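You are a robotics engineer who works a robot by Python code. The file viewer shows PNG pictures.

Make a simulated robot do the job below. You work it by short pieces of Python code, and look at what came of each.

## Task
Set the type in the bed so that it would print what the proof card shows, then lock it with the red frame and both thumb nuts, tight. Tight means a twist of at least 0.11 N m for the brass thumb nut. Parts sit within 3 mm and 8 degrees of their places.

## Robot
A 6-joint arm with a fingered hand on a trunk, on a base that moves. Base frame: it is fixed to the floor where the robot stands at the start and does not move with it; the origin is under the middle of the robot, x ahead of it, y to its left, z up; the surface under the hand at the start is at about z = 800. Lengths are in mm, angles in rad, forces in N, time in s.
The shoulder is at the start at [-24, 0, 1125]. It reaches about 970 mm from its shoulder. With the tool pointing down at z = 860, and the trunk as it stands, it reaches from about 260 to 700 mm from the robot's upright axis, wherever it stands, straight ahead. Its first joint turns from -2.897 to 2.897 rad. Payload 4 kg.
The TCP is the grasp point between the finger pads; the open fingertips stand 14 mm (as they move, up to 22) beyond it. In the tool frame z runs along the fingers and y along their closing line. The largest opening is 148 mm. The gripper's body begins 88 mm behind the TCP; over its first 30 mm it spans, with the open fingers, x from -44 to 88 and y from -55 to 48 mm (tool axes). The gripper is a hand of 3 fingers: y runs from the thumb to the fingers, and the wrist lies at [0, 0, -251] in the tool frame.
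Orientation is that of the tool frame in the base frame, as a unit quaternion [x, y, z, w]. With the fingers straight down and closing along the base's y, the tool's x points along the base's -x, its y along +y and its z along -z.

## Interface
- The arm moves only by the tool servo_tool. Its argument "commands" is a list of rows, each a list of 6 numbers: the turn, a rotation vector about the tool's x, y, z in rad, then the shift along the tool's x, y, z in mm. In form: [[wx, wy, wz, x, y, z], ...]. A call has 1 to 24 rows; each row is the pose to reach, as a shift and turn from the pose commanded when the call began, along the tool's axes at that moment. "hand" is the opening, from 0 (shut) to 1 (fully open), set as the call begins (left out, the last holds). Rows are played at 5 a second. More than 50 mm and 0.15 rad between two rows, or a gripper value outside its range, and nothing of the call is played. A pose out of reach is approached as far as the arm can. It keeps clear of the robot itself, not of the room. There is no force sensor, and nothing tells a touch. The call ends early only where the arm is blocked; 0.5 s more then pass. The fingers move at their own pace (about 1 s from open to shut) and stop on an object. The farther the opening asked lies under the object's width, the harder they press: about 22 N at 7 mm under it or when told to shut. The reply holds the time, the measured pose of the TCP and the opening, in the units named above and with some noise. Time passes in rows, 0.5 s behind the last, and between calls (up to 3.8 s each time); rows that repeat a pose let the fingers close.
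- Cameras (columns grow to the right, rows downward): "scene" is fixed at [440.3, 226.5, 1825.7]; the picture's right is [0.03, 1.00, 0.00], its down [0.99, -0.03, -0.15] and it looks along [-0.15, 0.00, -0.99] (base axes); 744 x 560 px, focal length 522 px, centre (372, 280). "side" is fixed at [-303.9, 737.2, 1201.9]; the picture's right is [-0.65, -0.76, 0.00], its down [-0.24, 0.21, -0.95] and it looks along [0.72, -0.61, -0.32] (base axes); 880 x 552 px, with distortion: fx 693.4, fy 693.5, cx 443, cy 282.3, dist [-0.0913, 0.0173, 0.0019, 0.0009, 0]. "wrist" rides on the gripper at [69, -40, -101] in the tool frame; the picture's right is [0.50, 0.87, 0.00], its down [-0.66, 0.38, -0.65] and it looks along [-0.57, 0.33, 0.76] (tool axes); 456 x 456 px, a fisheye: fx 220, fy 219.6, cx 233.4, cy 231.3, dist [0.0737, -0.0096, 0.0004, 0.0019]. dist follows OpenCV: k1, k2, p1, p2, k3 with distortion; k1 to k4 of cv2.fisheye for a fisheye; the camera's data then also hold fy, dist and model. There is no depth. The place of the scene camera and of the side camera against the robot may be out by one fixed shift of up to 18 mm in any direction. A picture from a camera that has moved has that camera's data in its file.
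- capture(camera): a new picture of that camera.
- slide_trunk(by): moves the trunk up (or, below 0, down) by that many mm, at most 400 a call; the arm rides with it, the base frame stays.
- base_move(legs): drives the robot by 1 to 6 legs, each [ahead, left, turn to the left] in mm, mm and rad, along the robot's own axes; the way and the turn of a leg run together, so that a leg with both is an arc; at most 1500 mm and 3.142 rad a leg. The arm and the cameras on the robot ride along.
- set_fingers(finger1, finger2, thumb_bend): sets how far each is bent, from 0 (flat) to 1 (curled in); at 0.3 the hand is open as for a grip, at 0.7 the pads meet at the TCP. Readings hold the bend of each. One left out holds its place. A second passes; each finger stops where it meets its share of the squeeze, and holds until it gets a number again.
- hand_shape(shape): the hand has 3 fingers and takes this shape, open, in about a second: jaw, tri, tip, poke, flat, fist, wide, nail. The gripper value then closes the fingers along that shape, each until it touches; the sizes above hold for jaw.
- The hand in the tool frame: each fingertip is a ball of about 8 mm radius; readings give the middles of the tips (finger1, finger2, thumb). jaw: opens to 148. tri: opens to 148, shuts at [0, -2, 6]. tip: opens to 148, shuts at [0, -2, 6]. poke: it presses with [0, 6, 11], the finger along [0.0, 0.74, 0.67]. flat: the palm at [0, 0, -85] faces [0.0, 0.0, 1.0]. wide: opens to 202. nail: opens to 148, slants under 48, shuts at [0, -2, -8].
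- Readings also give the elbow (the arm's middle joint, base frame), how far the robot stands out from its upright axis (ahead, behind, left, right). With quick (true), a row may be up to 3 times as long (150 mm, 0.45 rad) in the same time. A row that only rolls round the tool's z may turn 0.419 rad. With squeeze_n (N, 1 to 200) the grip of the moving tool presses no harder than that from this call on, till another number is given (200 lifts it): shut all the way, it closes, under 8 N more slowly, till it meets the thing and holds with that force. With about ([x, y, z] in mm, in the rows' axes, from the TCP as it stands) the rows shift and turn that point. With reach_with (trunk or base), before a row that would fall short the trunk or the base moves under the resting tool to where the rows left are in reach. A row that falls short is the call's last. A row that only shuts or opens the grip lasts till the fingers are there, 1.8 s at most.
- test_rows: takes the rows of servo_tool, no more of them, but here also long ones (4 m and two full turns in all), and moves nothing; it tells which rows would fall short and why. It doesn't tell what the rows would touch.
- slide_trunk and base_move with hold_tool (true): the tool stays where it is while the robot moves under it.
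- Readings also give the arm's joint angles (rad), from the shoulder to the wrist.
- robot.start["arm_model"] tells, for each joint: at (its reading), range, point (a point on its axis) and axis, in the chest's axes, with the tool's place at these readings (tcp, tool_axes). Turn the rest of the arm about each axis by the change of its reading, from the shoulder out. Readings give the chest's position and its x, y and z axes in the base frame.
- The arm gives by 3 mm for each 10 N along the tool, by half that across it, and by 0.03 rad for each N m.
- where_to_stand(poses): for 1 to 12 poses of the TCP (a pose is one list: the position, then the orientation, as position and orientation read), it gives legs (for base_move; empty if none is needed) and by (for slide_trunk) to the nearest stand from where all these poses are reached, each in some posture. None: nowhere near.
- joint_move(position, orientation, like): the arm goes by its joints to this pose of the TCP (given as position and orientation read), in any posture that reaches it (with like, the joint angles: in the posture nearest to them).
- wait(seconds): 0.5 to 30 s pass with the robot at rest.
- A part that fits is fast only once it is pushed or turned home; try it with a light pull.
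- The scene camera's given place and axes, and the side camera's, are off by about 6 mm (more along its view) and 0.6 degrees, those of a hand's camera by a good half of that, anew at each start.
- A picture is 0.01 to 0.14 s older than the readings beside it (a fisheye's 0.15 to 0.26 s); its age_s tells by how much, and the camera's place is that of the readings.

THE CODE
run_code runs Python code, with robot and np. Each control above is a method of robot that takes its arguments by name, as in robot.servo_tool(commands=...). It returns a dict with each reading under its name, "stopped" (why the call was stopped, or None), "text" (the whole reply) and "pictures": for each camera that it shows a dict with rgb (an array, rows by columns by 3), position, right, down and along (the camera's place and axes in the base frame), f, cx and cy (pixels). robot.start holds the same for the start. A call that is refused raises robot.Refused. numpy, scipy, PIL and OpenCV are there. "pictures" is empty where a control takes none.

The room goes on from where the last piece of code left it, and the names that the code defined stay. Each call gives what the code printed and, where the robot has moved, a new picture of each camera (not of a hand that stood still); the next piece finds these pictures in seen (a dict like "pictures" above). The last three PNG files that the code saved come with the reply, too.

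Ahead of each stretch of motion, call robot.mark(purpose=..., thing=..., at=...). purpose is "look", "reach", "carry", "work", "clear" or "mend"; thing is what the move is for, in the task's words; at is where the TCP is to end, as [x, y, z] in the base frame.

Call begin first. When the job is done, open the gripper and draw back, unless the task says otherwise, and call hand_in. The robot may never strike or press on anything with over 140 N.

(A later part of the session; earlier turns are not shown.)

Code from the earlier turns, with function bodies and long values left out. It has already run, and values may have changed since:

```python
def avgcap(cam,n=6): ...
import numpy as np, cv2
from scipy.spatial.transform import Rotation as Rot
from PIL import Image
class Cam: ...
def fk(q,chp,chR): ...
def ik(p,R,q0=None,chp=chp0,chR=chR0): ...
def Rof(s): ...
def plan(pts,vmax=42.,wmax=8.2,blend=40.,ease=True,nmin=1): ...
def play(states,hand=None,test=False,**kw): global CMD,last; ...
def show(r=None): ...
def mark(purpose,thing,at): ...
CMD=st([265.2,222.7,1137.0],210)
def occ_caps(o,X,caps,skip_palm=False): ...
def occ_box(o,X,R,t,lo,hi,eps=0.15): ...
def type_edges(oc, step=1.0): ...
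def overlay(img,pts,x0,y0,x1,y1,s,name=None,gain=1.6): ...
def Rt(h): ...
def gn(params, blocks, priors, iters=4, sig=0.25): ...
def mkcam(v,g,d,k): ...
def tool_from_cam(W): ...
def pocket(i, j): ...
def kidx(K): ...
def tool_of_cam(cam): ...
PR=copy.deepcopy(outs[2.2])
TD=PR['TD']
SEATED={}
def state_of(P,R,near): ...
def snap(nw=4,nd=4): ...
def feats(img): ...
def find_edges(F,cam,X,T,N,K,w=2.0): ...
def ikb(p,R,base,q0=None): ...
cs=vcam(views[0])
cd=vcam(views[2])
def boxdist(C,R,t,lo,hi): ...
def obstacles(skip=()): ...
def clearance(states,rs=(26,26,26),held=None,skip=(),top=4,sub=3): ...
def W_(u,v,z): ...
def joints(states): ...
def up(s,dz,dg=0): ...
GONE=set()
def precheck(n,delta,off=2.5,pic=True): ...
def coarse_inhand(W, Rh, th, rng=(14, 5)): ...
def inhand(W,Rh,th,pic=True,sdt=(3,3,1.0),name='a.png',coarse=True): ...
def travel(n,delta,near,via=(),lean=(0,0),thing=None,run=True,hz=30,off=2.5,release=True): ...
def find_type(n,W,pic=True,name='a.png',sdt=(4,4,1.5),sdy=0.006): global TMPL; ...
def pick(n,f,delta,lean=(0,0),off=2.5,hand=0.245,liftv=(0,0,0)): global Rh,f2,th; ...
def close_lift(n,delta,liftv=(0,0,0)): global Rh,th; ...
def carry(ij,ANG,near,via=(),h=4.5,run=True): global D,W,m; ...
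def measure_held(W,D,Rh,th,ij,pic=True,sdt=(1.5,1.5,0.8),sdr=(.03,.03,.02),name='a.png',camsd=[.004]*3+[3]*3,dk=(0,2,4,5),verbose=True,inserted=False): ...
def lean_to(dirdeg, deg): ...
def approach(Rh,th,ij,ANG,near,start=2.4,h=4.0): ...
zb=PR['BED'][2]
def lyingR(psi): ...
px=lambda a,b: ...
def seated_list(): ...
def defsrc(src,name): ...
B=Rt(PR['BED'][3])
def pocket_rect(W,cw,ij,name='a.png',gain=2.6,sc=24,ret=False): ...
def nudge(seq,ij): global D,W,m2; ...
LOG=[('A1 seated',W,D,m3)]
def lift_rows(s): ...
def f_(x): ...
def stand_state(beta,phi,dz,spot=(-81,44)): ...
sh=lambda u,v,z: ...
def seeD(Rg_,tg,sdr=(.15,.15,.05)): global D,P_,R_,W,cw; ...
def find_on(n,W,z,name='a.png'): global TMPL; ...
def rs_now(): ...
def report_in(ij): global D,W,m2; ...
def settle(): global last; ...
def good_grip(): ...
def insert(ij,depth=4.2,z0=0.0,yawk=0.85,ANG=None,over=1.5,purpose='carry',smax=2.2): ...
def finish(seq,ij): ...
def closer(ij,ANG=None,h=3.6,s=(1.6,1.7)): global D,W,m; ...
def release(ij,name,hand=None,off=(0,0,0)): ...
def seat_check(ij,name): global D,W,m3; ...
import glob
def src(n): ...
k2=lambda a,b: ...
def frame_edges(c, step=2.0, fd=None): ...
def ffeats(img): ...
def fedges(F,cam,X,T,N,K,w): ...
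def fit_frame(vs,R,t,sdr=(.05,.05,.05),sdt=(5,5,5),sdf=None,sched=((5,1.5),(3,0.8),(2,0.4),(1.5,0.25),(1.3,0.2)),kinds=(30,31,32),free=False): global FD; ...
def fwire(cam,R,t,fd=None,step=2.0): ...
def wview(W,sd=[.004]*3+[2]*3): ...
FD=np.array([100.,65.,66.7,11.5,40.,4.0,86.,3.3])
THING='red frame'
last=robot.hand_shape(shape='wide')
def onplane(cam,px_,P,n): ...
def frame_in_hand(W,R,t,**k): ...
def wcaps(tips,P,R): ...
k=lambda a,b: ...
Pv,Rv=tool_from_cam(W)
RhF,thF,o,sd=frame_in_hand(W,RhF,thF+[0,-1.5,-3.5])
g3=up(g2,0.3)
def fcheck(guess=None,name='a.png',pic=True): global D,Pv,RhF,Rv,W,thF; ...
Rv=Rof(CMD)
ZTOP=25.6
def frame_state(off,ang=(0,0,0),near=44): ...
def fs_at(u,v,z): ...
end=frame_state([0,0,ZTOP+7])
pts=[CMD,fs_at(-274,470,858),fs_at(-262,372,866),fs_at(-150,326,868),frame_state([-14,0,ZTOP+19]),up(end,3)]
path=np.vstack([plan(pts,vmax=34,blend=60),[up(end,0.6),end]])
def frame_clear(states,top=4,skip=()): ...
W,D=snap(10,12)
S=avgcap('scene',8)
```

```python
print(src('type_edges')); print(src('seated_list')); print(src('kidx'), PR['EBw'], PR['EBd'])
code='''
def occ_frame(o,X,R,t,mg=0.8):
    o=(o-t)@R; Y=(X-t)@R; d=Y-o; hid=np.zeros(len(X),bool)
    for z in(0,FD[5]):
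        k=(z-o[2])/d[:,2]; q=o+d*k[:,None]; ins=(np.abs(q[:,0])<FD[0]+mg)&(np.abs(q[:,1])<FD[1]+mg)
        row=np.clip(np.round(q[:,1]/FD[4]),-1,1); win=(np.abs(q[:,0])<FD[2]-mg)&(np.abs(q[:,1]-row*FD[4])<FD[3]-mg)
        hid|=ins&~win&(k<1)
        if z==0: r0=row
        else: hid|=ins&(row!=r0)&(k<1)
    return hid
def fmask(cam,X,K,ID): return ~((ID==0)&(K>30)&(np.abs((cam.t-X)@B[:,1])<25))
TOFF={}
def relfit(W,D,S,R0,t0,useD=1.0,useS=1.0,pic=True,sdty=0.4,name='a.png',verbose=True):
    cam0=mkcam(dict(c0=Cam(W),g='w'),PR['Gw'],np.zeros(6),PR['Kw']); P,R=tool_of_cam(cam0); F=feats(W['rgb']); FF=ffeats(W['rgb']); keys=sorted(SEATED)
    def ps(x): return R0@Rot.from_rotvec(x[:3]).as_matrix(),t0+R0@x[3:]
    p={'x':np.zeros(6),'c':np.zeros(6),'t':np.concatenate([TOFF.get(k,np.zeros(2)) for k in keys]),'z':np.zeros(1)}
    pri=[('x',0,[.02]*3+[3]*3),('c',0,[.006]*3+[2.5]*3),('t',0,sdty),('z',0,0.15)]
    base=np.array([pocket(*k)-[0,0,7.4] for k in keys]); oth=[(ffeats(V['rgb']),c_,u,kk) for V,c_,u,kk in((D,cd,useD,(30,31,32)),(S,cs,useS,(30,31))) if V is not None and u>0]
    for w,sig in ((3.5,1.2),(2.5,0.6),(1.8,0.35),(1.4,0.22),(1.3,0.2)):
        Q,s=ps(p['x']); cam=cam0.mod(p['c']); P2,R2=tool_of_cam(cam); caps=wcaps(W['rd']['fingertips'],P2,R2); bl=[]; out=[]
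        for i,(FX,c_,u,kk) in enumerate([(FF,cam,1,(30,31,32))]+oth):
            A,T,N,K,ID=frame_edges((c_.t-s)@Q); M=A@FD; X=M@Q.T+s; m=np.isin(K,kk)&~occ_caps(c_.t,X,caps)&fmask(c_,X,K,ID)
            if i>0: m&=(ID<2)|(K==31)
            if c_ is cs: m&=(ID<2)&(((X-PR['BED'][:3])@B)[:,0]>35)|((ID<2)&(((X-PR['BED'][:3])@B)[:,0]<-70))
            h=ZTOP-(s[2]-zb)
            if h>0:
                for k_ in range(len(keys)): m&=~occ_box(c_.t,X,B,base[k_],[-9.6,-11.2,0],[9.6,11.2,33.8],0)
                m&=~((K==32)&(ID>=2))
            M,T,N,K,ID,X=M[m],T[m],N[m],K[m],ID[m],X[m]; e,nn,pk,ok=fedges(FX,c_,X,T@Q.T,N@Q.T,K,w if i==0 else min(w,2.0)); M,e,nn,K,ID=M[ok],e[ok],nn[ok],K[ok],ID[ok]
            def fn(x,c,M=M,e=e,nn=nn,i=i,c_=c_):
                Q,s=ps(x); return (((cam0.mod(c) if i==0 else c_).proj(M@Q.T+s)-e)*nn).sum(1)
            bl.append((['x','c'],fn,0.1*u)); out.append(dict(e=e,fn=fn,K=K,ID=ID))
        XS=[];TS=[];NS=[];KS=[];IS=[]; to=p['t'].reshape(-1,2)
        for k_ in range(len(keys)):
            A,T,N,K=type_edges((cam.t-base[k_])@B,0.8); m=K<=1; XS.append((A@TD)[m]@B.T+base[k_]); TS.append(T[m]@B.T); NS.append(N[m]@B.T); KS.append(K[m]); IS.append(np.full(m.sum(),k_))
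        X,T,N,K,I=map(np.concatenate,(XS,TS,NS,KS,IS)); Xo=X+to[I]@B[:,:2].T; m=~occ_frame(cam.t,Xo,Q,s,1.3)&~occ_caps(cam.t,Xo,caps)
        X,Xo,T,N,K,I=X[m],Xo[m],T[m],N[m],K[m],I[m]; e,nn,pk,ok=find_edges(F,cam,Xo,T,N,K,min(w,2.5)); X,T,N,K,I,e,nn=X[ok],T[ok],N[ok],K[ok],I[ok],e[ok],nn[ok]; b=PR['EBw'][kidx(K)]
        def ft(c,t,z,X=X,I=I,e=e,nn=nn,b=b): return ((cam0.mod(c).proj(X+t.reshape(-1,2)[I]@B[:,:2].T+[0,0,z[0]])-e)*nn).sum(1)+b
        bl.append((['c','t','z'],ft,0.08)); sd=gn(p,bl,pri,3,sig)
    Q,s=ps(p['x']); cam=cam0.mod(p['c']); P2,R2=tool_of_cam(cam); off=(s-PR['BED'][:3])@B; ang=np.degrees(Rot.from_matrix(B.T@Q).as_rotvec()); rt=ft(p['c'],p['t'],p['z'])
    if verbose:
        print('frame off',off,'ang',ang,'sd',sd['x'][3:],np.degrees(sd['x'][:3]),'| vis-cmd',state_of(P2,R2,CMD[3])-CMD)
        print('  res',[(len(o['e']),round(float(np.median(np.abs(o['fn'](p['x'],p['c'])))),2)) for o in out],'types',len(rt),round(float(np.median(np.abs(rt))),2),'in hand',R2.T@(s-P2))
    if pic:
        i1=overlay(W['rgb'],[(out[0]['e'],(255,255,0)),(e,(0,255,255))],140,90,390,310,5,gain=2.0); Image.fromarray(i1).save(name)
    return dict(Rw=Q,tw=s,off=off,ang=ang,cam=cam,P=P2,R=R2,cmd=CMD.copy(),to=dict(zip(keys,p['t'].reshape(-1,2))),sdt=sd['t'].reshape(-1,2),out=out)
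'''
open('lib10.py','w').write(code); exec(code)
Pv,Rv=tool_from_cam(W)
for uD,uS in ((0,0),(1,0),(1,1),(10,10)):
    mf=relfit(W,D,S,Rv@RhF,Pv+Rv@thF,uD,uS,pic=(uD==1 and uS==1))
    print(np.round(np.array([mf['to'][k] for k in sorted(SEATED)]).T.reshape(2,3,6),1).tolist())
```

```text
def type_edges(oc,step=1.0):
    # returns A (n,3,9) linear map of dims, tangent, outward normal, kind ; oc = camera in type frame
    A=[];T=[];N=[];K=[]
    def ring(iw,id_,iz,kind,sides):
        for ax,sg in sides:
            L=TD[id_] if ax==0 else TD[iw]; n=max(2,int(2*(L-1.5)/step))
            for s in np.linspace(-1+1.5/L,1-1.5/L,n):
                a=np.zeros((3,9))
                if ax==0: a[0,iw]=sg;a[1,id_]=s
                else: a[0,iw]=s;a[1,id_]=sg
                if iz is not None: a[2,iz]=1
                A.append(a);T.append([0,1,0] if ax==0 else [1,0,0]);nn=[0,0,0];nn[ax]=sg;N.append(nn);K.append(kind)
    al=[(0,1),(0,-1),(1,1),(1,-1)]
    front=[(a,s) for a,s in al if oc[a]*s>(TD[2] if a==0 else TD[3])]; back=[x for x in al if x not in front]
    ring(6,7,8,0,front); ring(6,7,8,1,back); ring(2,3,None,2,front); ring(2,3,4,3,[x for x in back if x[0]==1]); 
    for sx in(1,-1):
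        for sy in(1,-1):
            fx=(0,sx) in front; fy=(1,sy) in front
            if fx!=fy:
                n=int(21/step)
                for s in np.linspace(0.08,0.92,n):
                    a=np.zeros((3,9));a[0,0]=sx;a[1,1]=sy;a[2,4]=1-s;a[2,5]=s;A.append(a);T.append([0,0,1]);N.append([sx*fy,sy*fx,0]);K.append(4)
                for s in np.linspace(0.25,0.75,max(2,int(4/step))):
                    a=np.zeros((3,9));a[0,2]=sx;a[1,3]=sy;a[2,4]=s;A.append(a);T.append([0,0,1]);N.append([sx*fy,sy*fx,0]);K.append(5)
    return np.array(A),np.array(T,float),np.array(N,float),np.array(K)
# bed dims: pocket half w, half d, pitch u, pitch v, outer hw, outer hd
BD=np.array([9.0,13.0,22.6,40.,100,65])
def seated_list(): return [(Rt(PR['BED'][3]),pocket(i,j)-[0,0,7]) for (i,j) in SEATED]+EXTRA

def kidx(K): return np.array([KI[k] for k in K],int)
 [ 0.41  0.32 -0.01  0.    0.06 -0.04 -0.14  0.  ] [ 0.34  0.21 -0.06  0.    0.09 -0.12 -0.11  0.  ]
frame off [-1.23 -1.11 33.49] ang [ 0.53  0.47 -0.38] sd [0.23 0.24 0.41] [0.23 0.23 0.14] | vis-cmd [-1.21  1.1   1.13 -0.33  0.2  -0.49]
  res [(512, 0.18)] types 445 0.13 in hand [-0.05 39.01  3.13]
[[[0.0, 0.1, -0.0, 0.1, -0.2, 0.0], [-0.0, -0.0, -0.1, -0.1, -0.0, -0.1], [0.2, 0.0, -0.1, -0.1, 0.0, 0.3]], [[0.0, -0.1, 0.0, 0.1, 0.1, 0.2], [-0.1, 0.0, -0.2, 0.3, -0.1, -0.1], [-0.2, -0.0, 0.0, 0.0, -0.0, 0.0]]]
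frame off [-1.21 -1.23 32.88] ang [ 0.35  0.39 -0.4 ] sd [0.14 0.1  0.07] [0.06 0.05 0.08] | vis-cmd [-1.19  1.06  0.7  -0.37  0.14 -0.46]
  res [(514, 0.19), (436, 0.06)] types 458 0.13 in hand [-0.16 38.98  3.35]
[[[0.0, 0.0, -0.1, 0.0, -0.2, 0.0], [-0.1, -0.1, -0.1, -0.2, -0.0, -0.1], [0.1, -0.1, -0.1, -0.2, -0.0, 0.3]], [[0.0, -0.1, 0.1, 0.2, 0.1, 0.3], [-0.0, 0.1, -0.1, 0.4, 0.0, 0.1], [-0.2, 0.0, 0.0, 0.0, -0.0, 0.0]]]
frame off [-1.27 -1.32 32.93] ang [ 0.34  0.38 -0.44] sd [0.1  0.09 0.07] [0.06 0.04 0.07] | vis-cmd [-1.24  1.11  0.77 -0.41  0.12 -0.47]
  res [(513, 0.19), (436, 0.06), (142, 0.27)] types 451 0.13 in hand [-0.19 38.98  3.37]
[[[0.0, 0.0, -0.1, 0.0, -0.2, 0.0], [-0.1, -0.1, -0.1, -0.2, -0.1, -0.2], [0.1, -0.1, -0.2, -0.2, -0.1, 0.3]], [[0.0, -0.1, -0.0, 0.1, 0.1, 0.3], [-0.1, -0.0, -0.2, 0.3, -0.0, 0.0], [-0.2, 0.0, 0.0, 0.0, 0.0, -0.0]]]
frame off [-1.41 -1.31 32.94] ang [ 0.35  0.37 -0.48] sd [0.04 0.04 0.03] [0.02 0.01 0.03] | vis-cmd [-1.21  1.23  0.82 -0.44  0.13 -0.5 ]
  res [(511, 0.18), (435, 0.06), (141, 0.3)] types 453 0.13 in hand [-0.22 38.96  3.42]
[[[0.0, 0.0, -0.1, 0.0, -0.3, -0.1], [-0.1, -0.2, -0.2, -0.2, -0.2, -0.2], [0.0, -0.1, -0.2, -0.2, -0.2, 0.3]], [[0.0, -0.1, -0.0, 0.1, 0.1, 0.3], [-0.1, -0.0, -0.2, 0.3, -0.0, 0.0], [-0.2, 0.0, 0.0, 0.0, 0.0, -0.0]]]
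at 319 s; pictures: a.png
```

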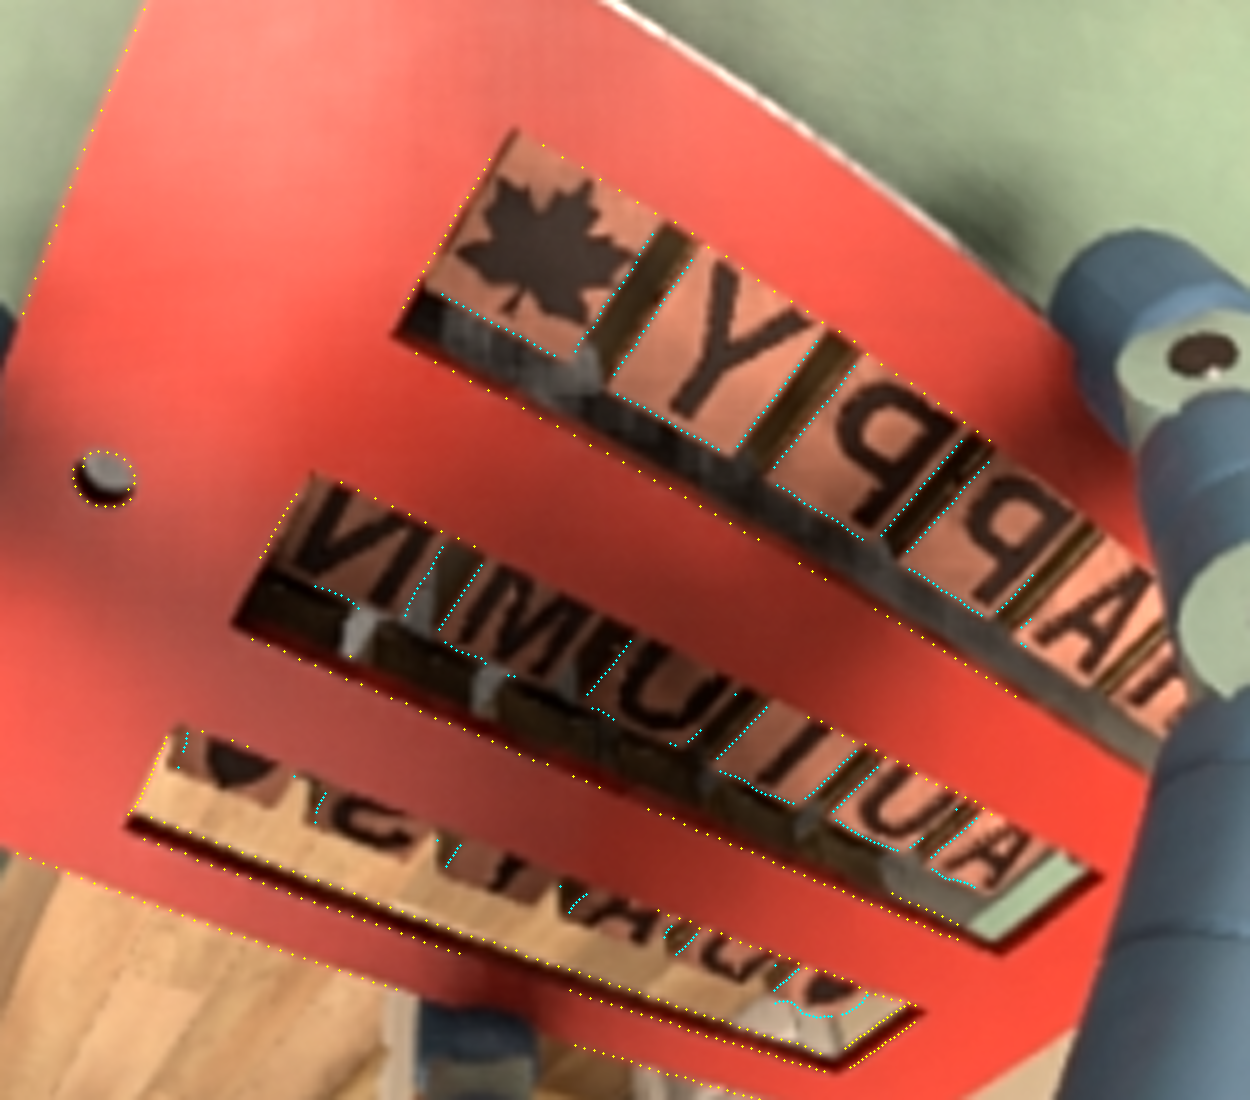

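```python
def fcmd(mf,off,ang=(0,0,0)):
    Rt_=B@Rot.from_rotvec(np.radians(ang)).as_matrix(); tt=PR['BED'][:3]+B@np.array(off,float); dR=Rt_@mf['Rw'].T; c=mf['cmd']
    return state_of(tt+dR@(c[:3]-mf['tw']),dR@Rof(c),c[3])
def fmeas(mf,off,ang=(0,0,0),**k):
    global W,D,S
    settle(); show(); W,D=snap(8,10); S=avgcap('scene',6)
    return relfit(W,D,S,B@Rot.from_rotvec(np.radians(ang)).as_matrix(),PR['BED'][:3]+B@np.array(off,float),**k)
mf=relfit(W,D,S,Rv@RhF,Pv+Rv@thF,1,1,pic=False,verbose=False)
play([fcmd(mf,[-0.1,-0.1,30.5]),fcmd(mf,[0,0,28.3]),fcmd(mf,[0,0,27.6])])
mf=fmeas(mf,[0,0,27.6]); _=relfit(W,D,S,mf['Rw'],mf['tw'],0,0,pic=False)
```

```text
t 320.8 cmd [307.64  85.3  851.32  44.57   0.24   0.06] meas-cmd [-1.34 -0.7  -0.62 -0.32  0.05 -0.49] gap 138.9 tips [[69.5, 37.9, 5.5], [-70.3, 37.6, 6.4], [-0.6, -68.3, 7.5]] q [0.267, 0.419, 0.0, 2.33, 0.166, 0.262, 0.894] chest [-65.5, 176.8, 1128.6]
frame off [ 0.35  0.94 27.26] ang [0.22 0.29 0.16] sd [0.1  0.09 0.07] [0.06 0.04 0.07] | vis-cmd [-0.38  0.93  0.4  -0.24  0.15 -0.69]
  res [(524, 0.16), (449, 0.07), (140, 0.34)] types 604 0.12 in hand [-0.17 38.94  3.37]
frame off [ 0.28  1.38 28.56] ang [ 0.67  0.66 -0.06] sd [0.18 0.2  0.29] [0.21 0.18 0.14] | vis-cmd [-0.36  1.06  1.14 -0.25  0.32 -0.74]
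  res [(522, 0.16)] types 626 0.12 in hand [ 0.23 39.01  2.71]
at 321 s; pictures: scene, wrist, side, a.png
```

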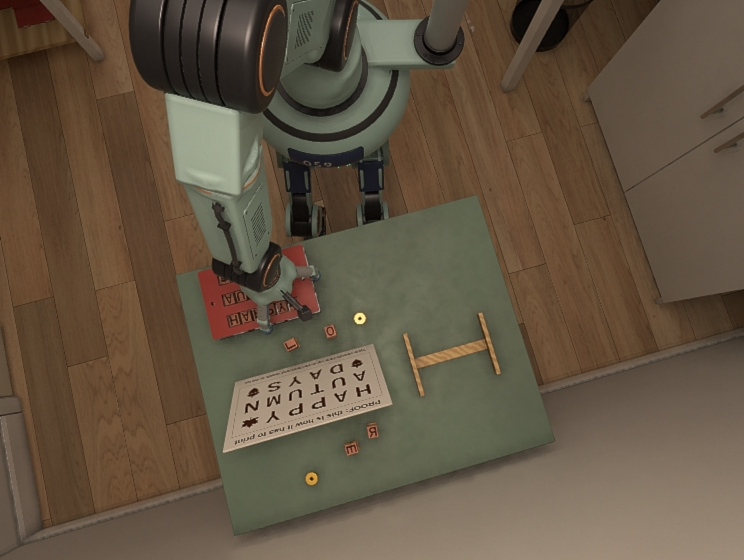

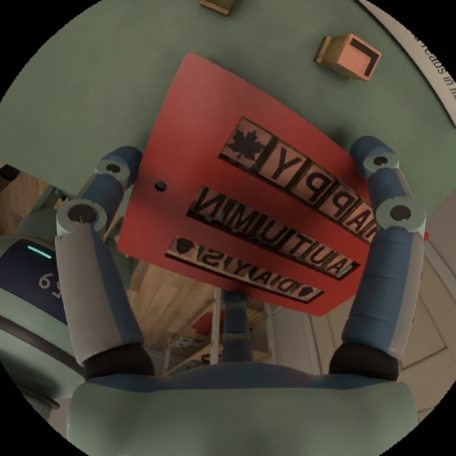

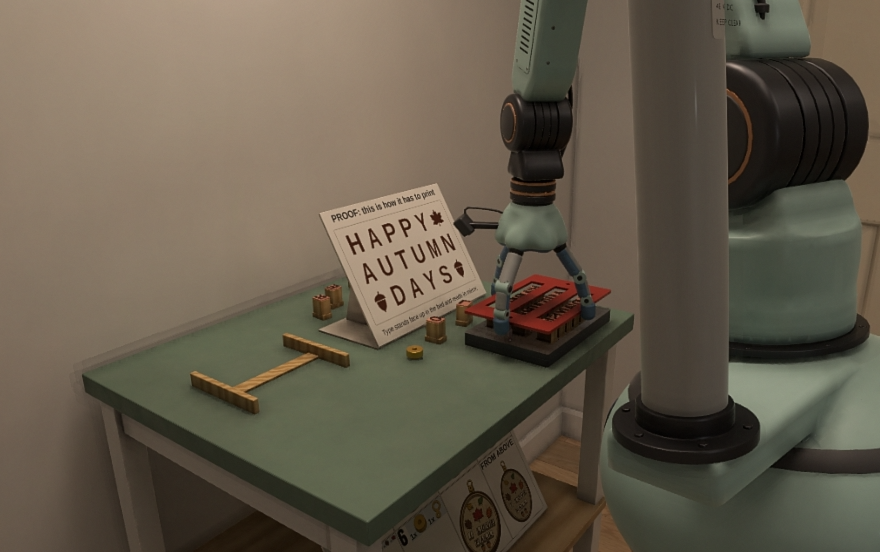

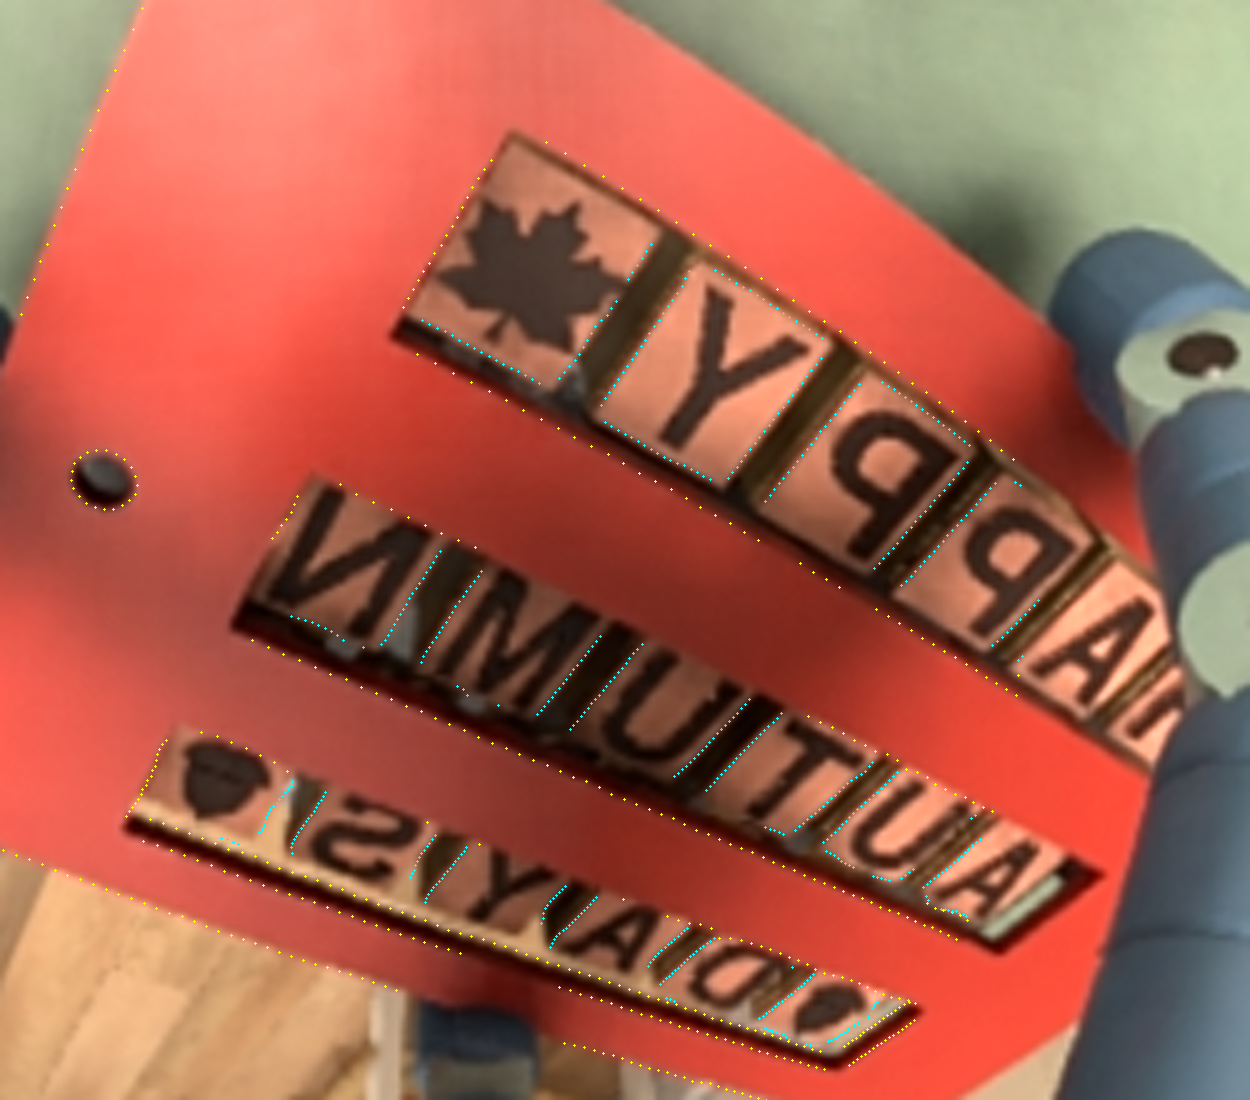

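```python
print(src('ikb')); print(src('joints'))
def dq(states):
    q=np.array(last['joint angles']); out=[]
    for s in states:
        q=ikb(s,q); q=q[0] if isinstance(q,tuple) else q; out.append(np.array(q))
    return np.round(1000*np.diff(out,axis=0),1)
try: print(dq([CMD,fcmd(mf,[0,-0.05,26.9]),fcmd(mf,[0,-0.05,22]),fcmd(mf,[0,-0.05,17])]))
except Exception as e: print(e)
```

```text
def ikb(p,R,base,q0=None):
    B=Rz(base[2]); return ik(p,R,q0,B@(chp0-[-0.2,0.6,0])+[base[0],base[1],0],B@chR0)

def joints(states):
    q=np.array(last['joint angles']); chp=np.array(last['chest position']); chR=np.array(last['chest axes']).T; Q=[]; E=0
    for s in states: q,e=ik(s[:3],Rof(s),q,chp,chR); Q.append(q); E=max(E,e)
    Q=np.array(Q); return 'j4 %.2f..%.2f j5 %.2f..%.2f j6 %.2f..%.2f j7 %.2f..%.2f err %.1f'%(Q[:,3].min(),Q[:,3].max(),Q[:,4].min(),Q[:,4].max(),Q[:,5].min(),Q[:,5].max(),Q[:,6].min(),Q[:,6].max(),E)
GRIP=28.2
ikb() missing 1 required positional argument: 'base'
at 321 s; pictures: none, as the robot has not moved
```

```python
def qs(states):
    q=np.array(last['joint angles']); chp=np.array(last['chest position']); chR=np.array(last['chest axes']).T; Q=[]
    for s in states: q,e=ik(s[:3],Rof(s),q,chp,chR); Q.append(q)
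    return np.array(Q)
def dq(states): return np.round(1000*np.diff(qs(states),axis=0),1)
print(dq([path[-1],CMD,fcmd(mf,[0.1,-0.05,26.9]),fcmd(mf,[0.1,-0.05,22]),fcmd(mf,[0.1,-0.05,17])]))
play([fcmd(mf,[0.1,-0.05,26.9])])
mf=fmeas(mf,[0,0,26.9]); _=relfit(W,D,S,mf['Rw'],mf['tw'],0,0,pic=False)
```

```text
[[ -5.   18.3   0.   -7.5 -28.4 -10.2  24.2]
 [ -4.    0.7   0.    1.9 -24.2  -2.7  30. ]
 [ -0.5  14.2   0.   -1.1   5.5 -13.   -5.2]
 [ -0.5  14.5   0.   -1.4   6.1 -13.1  -5.9]]
t 321.9 cmd [306.74  85.34 850.77  44.41  -0.1    0.21] meas-cmd [-0.84 -0.44 -0.27 -0.16 -0.02 -0.22] gap 139.0 tips [[69.5, 37.9, 5.5], [-70.3, 37.6, 6.4], [-0.6, -68.3, 7.5]] q [0.262, 0.421, 0.0, 2.33, 0.126, 0.267, 0.937] chest [-65.5, 176.8, 1128.6]
frame off [-0.19 -0.93 26.75] ang [-0.39 -0.22  0.18] sd [0.1  0.09 0.07] [0.06 0.04 0.07] | vis-cmd [-1.33  0.77  0.36 -0.1   0.2  -0.26]
  res [(523, 0.21), (450, 0.06), (121, 0.27)] types 617 0.11 in hand [-0.15 38.73  3.38]
frame off [-0.2  -0.81 27.28] ang [-0.3  -0.17  0.2 ] sd [0.2  0.22 0.33] [0.21 0.19 0.14] | vis-cmd [-1.33  0.77  0.71 -0.08  0.23 -0.21]
  res [(522, 0.19)] types 614 0.12 in hand [-0.05 38.73  3.18]
at 322 s; pictures: scene, wrist, side, a.png
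```

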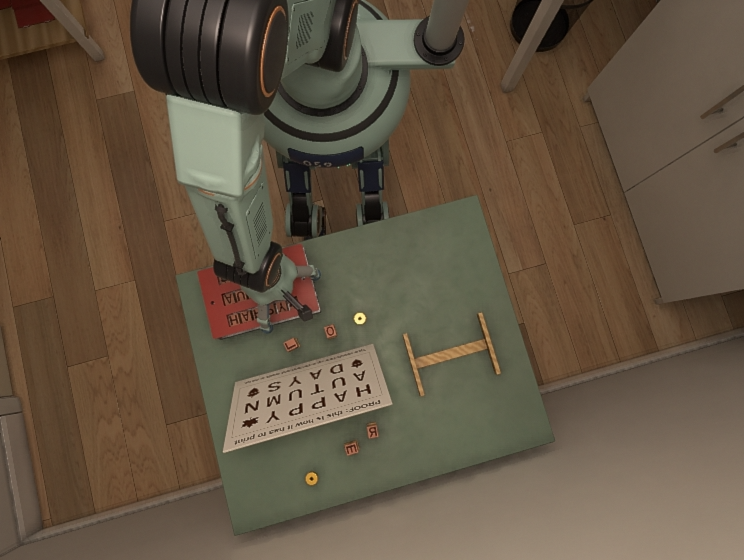

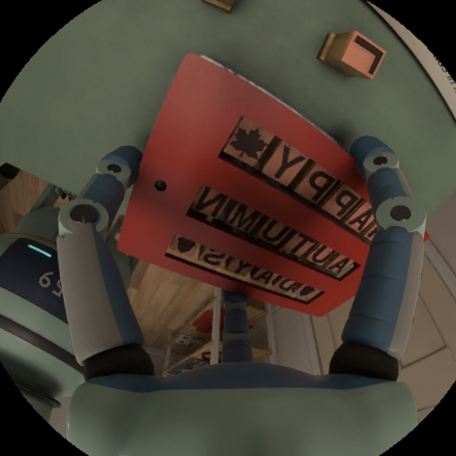

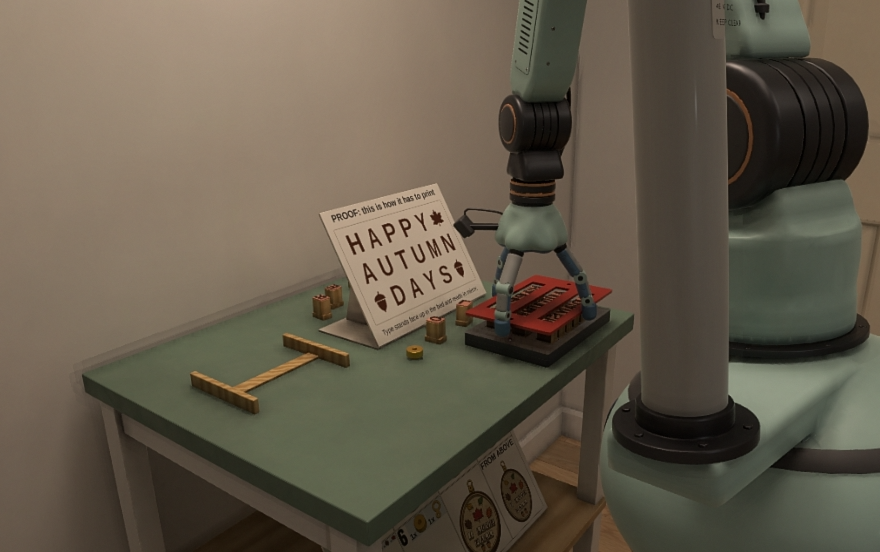

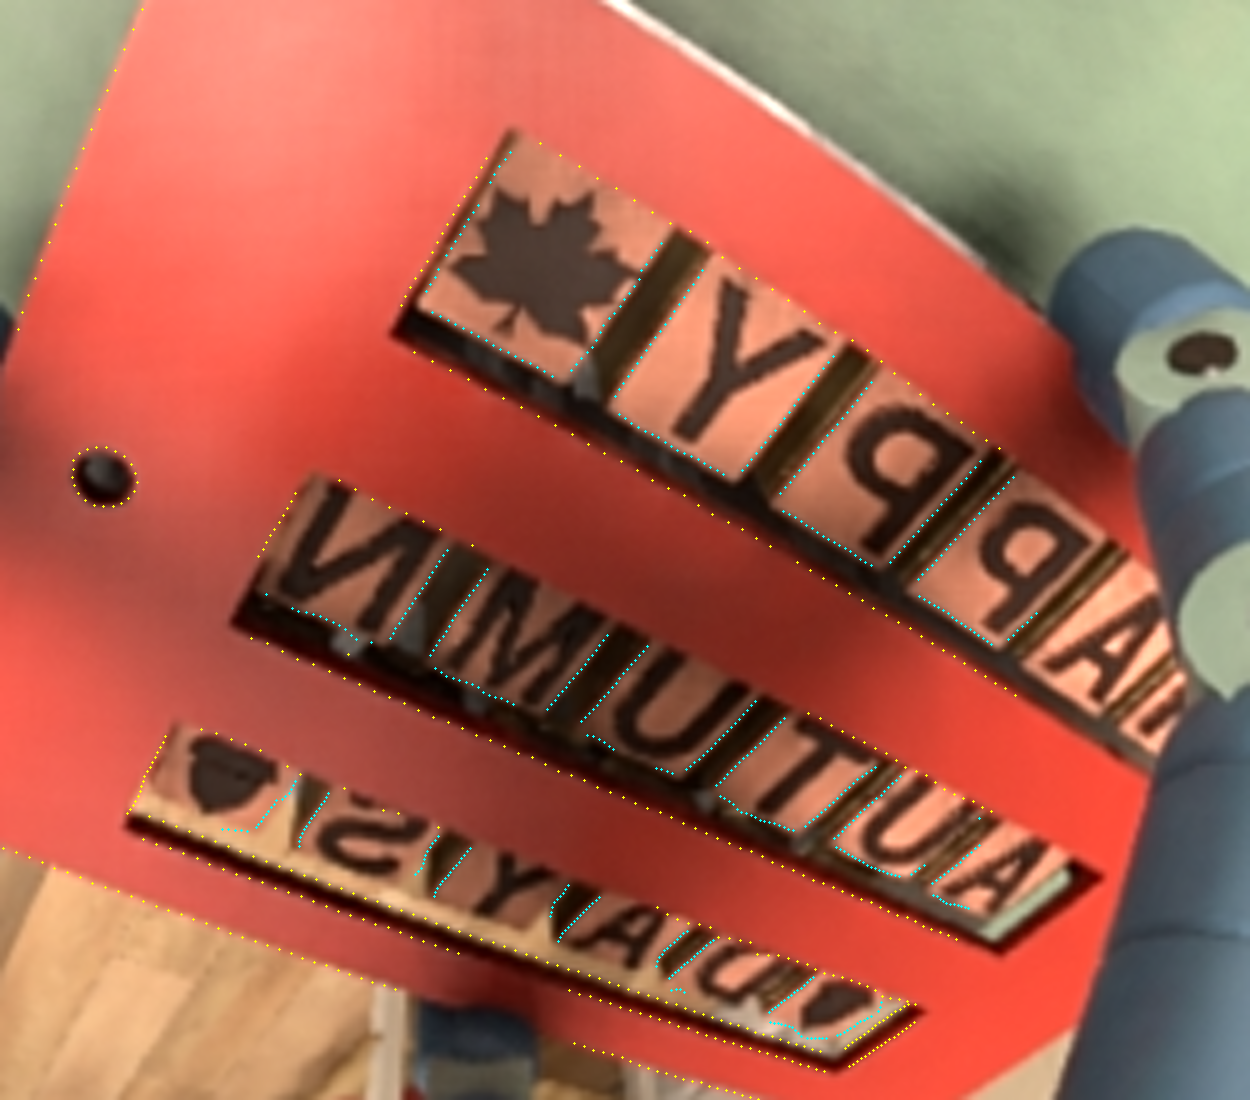

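```python
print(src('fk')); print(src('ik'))
chp=np.array(last['chest position']); chR=np.array(last['chest axes']).T
L2=[l for l in LOG if len(l)==2 and isinstance(l[1],dict) and 'joint angles' in l[1]]
for c,r in L2[-14:]:
    qm=np.array(r['joint angles']); qc,e=ik(c[:3],Rof(c),qm,np.array(r['chest position']),np.array(r['chest axes']).T)
    print(r['clock'],np.round(c[:3]),'qm',np.round(qm*1000).astype(int),'qm-qc',np.round(1000*(qm-qc),0).astype(int))
q=np.array(last['joint angles']); p0,R0=fk(q,chp,chR)[:2]
for j in range(7):
    q2=q.copy(); q2[j]+=0.001; p1,R1=fk(q2,chp,chR)[:2]; dR=R1@R0.T; print(j+1,np.round((p1+dR@(mf['tw']-p0)-mf['tw'])@B,2),np.round(np.degrees(Rot.from_matrix(dR).as_rotvec())@B,3))
```

```text
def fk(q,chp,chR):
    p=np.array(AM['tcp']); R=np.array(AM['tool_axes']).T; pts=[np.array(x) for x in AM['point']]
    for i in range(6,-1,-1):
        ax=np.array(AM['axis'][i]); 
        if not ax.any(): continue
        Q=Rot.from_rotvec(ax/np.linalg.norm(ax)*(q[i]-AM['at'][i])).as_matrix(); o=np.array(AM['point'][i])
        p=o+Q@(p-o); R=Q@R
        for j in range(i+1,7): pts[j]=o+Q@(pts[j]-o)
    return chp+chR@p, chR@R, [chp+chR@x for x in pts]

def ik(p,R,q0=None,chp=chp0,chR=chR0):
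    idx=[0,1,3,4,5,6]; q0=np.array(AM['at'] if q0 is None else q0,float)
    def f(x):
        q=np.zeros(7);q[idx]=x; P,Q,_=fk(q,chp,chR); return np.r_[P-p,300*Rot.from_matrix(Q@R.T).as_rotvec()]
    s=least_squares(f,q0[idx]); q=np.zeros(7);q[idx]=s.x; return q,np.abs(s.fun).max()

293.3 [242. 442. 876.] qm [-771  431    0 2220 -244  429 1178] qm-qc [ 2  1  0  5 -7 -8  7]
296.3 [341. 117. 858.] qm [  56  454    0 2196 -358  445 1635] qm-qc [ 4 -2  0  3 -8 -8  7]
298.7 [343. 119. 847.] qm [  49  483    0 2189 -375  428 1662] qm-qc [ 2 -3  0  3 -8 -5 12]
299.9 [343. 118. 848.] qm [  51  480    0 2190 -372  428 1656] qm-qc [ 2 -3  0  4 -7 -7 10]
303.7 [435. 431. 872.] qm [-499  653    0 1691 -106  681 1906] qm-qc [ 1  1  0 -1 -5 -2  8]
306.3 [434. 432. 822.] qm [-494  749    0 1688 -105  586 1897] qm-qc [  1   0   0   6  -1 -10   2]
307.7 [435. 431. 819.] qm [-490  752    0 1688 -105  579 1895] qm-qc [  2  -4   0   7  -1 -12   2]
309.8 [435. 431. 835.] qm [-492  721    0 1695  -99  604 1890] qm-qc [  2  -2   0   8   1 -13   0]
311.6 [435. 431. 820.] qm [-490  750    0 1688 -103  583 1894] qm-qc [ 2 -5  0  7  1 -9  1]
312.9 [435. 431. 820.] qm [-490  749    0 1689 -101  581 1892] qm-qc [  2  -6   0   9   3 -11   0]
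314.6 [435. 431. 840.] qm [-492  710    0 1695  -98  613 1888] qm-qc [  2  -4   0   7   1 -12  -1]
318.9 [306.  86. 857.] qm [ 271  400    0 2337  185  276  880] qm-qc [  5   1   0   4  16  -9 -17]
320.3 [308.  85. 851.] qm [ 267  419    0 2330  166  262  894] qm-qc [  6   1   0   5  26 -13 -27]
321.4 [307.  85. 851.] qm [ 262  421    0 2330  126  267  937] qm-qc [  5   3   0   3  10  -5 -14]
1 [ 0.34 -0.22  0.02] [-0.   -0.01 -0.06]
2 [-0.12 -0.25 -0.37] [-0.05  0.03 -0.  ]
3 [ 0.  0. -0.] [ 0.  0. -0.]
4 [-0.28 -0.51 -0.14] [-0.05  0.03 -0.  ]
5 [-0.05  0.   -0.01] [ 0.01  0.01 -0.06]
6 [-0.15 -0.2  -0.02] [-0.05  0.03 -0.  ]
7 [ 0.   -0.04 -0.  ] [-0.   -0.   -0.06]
at 322 s; pictures: none, as the robot has not moved
```

```python
c0=CMD.copy(); mv=lambda u,v,z:c0+np.r_[B@[u,v,z],0,0,0]
play([mv(0.1,0.45,-0.5),mv(0.1,0.45,-1.7),mv(0.1,0.45,-3.0),mv(0.1,0.45,-3.9)])
mf=fmeas(mf,[0,0,23.0]); c=cd.proj(PR['BED'][:3]+[0,0,20]).astype(int)
overlay(D['rgb'],[(fwire(cd,mf['Rw'],mf['tw'],step=10),(0,255,255))],c[0]-85,c[1]-50,c[0]+85,c[1]+55,7,'b.png',gain=2)
```

```text
t 323.7 cmd [307.2   85.36 846.87  44.41  -0.1    0.21] meas-cmd [ -2.3    0.54   1.43 165.48  -0.07  -0.69] gap 139.0 tips [[69.5, 37.9, 5.5], [-70.3, 37.6, 6.4], [0.3, -66.4, 8.4]] q [0.26, 0.428, 0.0, 2.335, 0.138, 0.248, 0.929] chest [-65.8, 176.8, 1128.6]
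frame off [-1.23 -0.88 24.42] ang [0.38 1.43 0.02] sd [0.1  0.09 0.07] [0.06 0.04 0.07] | vis-cmd [ -1.89   1.74   1.3  165.48  -0.03  -0.83]
  res [(441, 0.19), (443, 0.08), (120, 0.16)] types 699 0.13 in hand [-0.24 38.66  2.99]
at 324 s; pictures: scene, wrist, side, a.png, b.png
```

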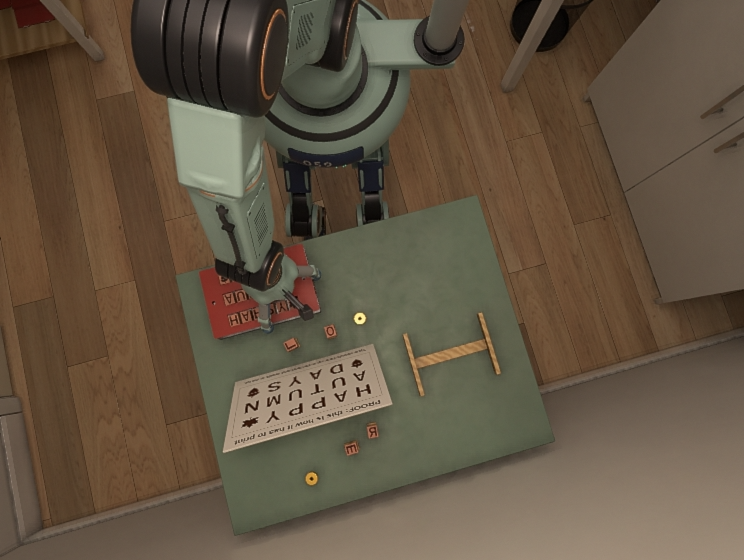

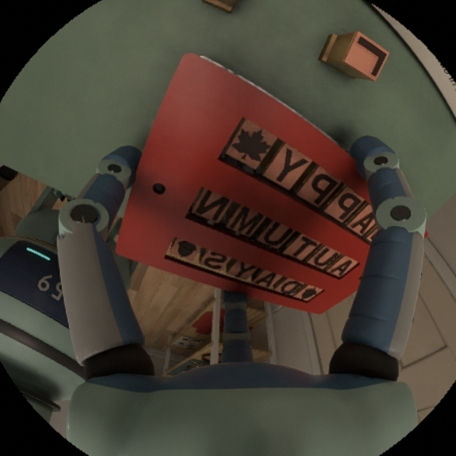

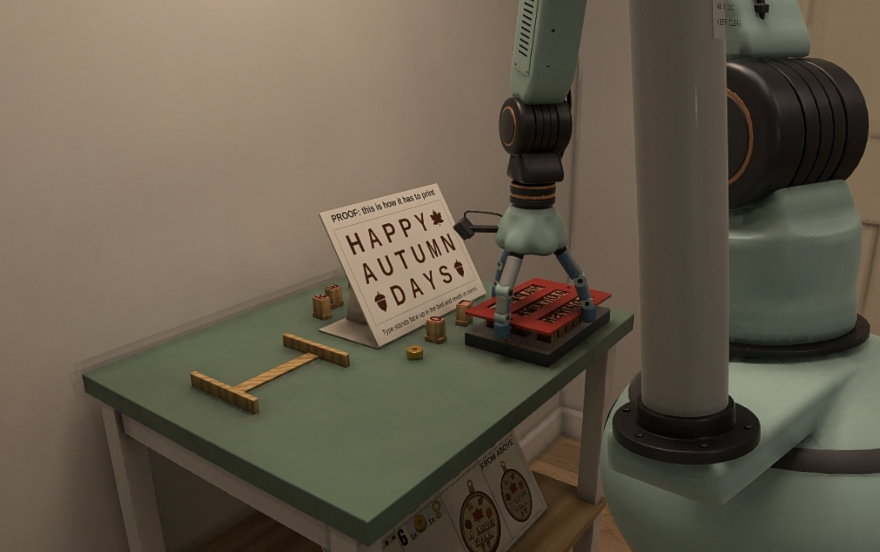

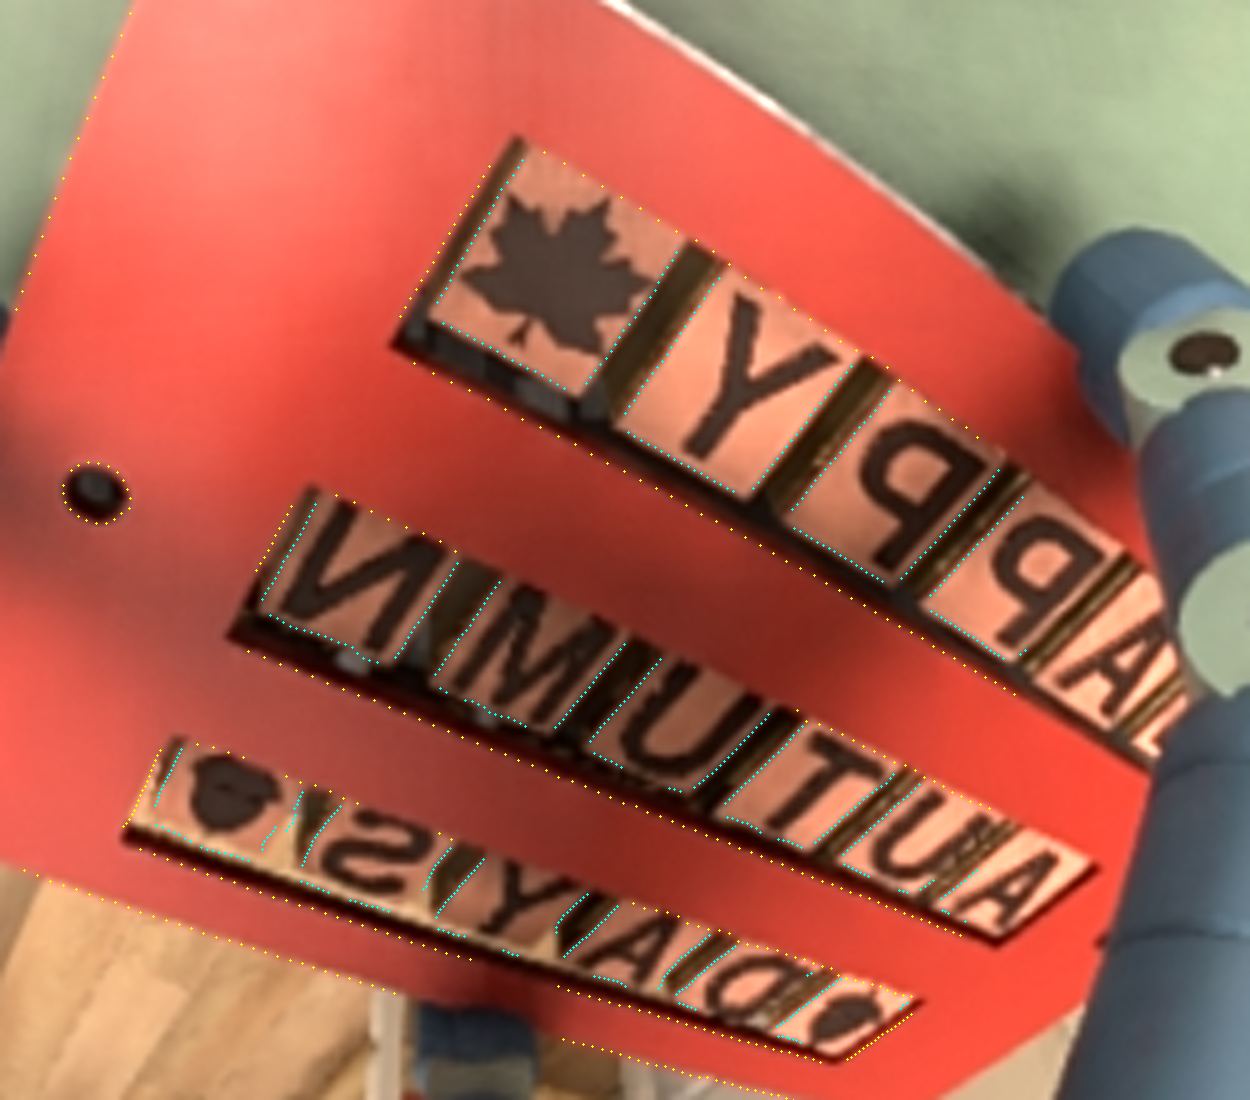

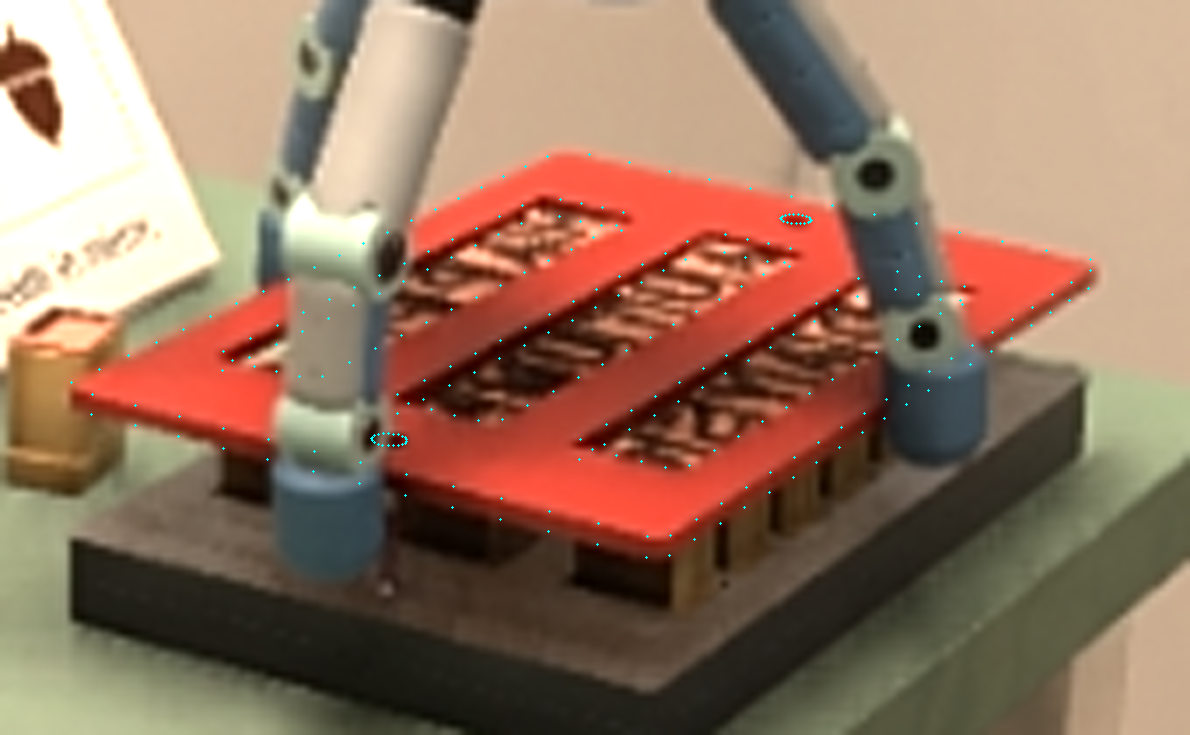

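```python
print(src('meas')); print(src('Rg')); print(last['orientation'])
print({k:np.round(v,2).tolist() for k,v in mf['to'].items()})
Q=mf['Rw']; s=mf['tw']
for k in sorted(SEATED):
    c=(pocket(*k)-PR['BED'][:3])@B; zz=[((np.array([c[0]+a-mf['off'][0],c[1]+b,0])@Q.T+s)[2]-zb) for a in(-8.7,8.7) for b in(-10.3,10.3)]
    print(k,np.round([min(zz),max(zz)],1),end='; ')
```

```text
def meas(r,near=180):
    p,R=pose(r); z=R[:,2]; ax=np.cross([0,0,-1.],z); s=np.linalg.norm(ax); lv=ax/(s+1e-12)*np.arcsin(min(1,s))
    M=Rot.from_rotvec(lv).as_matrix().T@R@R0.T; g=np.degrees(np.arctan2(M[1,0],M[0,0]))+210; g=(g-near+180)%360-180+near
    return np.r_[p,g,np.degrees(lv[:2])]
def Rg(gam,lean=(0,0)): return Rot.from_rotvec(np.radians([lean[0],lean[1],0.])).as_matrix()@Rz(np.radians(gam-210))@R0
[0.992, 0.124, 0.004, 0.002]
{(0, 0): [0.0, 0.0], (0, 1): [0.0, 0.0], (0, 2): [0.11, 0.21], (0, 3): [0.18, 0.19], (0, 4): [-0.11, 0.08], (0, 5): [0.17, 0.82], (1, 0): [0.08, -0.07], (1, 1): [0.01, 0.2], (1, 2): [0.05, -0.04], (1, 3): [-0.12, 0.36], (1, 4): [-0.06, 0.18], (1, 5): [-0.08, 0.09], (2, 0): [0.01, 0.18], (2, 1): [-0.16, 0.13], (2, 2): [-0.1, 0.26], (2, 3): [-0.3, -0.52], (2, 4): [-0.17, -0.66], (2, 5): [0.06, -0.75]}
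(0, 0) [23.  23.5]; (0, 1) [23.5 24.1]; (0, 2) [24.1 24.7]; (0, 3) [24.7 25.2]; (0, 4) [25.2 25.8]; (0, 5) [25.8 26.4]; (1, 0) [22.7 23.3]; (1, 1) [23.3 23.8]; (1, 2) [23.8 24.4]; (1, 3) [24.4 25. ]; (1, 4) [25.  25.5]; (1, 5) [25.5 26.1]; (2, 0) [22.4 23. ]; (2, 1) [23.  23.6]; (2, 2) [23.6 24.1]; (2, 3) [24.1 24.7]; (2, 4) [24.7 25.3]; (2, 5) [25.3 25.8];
at 324 s; pictures: none, as the robot has not moved
```

```python
import re,types,dis
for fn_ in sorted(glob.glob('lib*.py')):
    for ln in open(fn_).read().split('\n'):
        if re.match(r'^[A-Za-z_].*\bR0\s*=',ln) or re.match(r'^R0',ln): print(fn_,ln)
used={}
def gl(co):
    s_={i.argval for i in dis.get_instructions(co) if i.opname=='LOAD_GLOBAL'}
    for c_ in co.co_consts:
        if isinstance(c_,types.CodeType): s_|=gl(c_)
    return s_
for n_,f_x in list(globals().items()):
    if isinstance(f_x,types.FunctionType) and f_x.__globals__ is globals():
        for g_ in gl(f_x.__code__):
            if g_ in globals() and not callable(globals()[g_]) and not isinstance(globals()[g_],types.ModuleType): used.setdefault(g_,[]).append(n_)
print({k_:v_[:3] for k_,v_ in used.items()})
Rbad=R0.copy(); print(np.round(Rbad,3))
```

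```text
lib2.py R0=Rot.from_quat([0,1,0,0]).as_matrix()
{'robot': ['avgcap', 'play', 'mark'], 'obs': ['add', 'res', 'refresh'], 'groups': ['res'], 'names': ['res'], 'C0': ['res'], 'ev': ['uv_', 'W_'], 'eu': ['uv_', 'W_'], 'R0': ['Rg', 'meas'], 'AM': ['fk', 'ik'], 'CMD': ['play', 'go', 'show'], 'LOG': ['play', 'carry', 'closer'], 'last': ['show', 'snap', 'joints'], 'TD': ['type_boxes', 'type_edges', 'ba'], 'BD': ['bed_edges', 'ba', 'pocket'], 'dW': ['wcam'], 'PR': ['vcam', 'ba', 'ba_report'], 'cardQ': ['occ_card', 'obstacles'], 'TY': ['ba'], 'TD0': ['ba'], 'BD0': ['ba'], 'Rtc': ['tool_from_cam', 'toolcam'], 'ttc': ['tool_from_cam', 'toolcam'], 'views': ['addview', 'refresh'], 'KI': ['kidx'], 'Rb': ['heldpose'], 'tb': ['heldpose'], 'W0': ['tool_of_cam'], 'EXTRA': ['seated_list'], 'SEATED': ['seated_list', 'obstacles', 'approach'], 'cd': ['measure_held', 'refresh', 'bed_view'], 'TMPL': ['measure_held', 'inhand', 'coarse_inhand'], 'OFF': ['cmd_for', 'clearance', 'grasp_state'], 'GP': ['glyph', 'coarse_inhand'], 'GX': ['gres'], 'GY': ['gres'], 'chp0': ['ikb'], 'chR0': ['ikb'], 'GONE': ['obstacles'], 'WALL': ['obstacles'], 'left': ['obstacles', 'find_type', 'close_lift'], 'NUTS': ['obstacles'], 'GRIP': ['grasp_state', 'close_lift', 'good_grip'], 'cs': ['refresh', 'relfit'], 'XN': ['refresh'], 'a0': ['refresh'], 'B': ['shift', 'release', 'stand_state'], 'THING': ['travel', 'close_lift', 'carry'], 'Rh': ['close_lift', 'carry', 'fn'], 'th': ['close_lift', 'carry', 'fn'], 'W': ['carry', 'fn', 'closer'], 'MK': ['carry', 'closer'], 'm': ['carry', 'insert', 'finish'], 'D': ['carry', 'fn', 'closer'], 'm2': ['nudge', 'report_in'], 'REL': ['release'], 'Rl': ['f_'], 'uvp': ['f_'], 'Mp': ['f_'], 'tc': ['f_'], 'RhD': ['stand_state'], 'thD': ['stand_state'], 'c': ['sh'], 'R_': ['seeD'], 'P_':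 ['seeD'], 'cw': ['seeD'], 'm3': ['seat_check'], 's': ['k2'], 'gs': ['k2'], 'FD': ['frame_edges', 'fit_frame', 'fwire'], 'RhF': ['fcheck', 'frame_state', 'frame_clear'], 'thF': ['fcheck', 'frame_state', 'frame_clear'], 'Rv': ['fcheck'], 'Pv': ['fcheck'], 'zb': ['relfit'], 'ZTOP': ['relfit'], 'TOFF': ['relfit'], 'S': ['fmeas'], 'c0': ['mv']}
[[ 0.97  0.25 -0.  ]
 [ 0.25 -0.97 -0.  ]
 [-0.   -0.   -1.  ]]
at 324 s; pictures: none, as the robot has not moved
```

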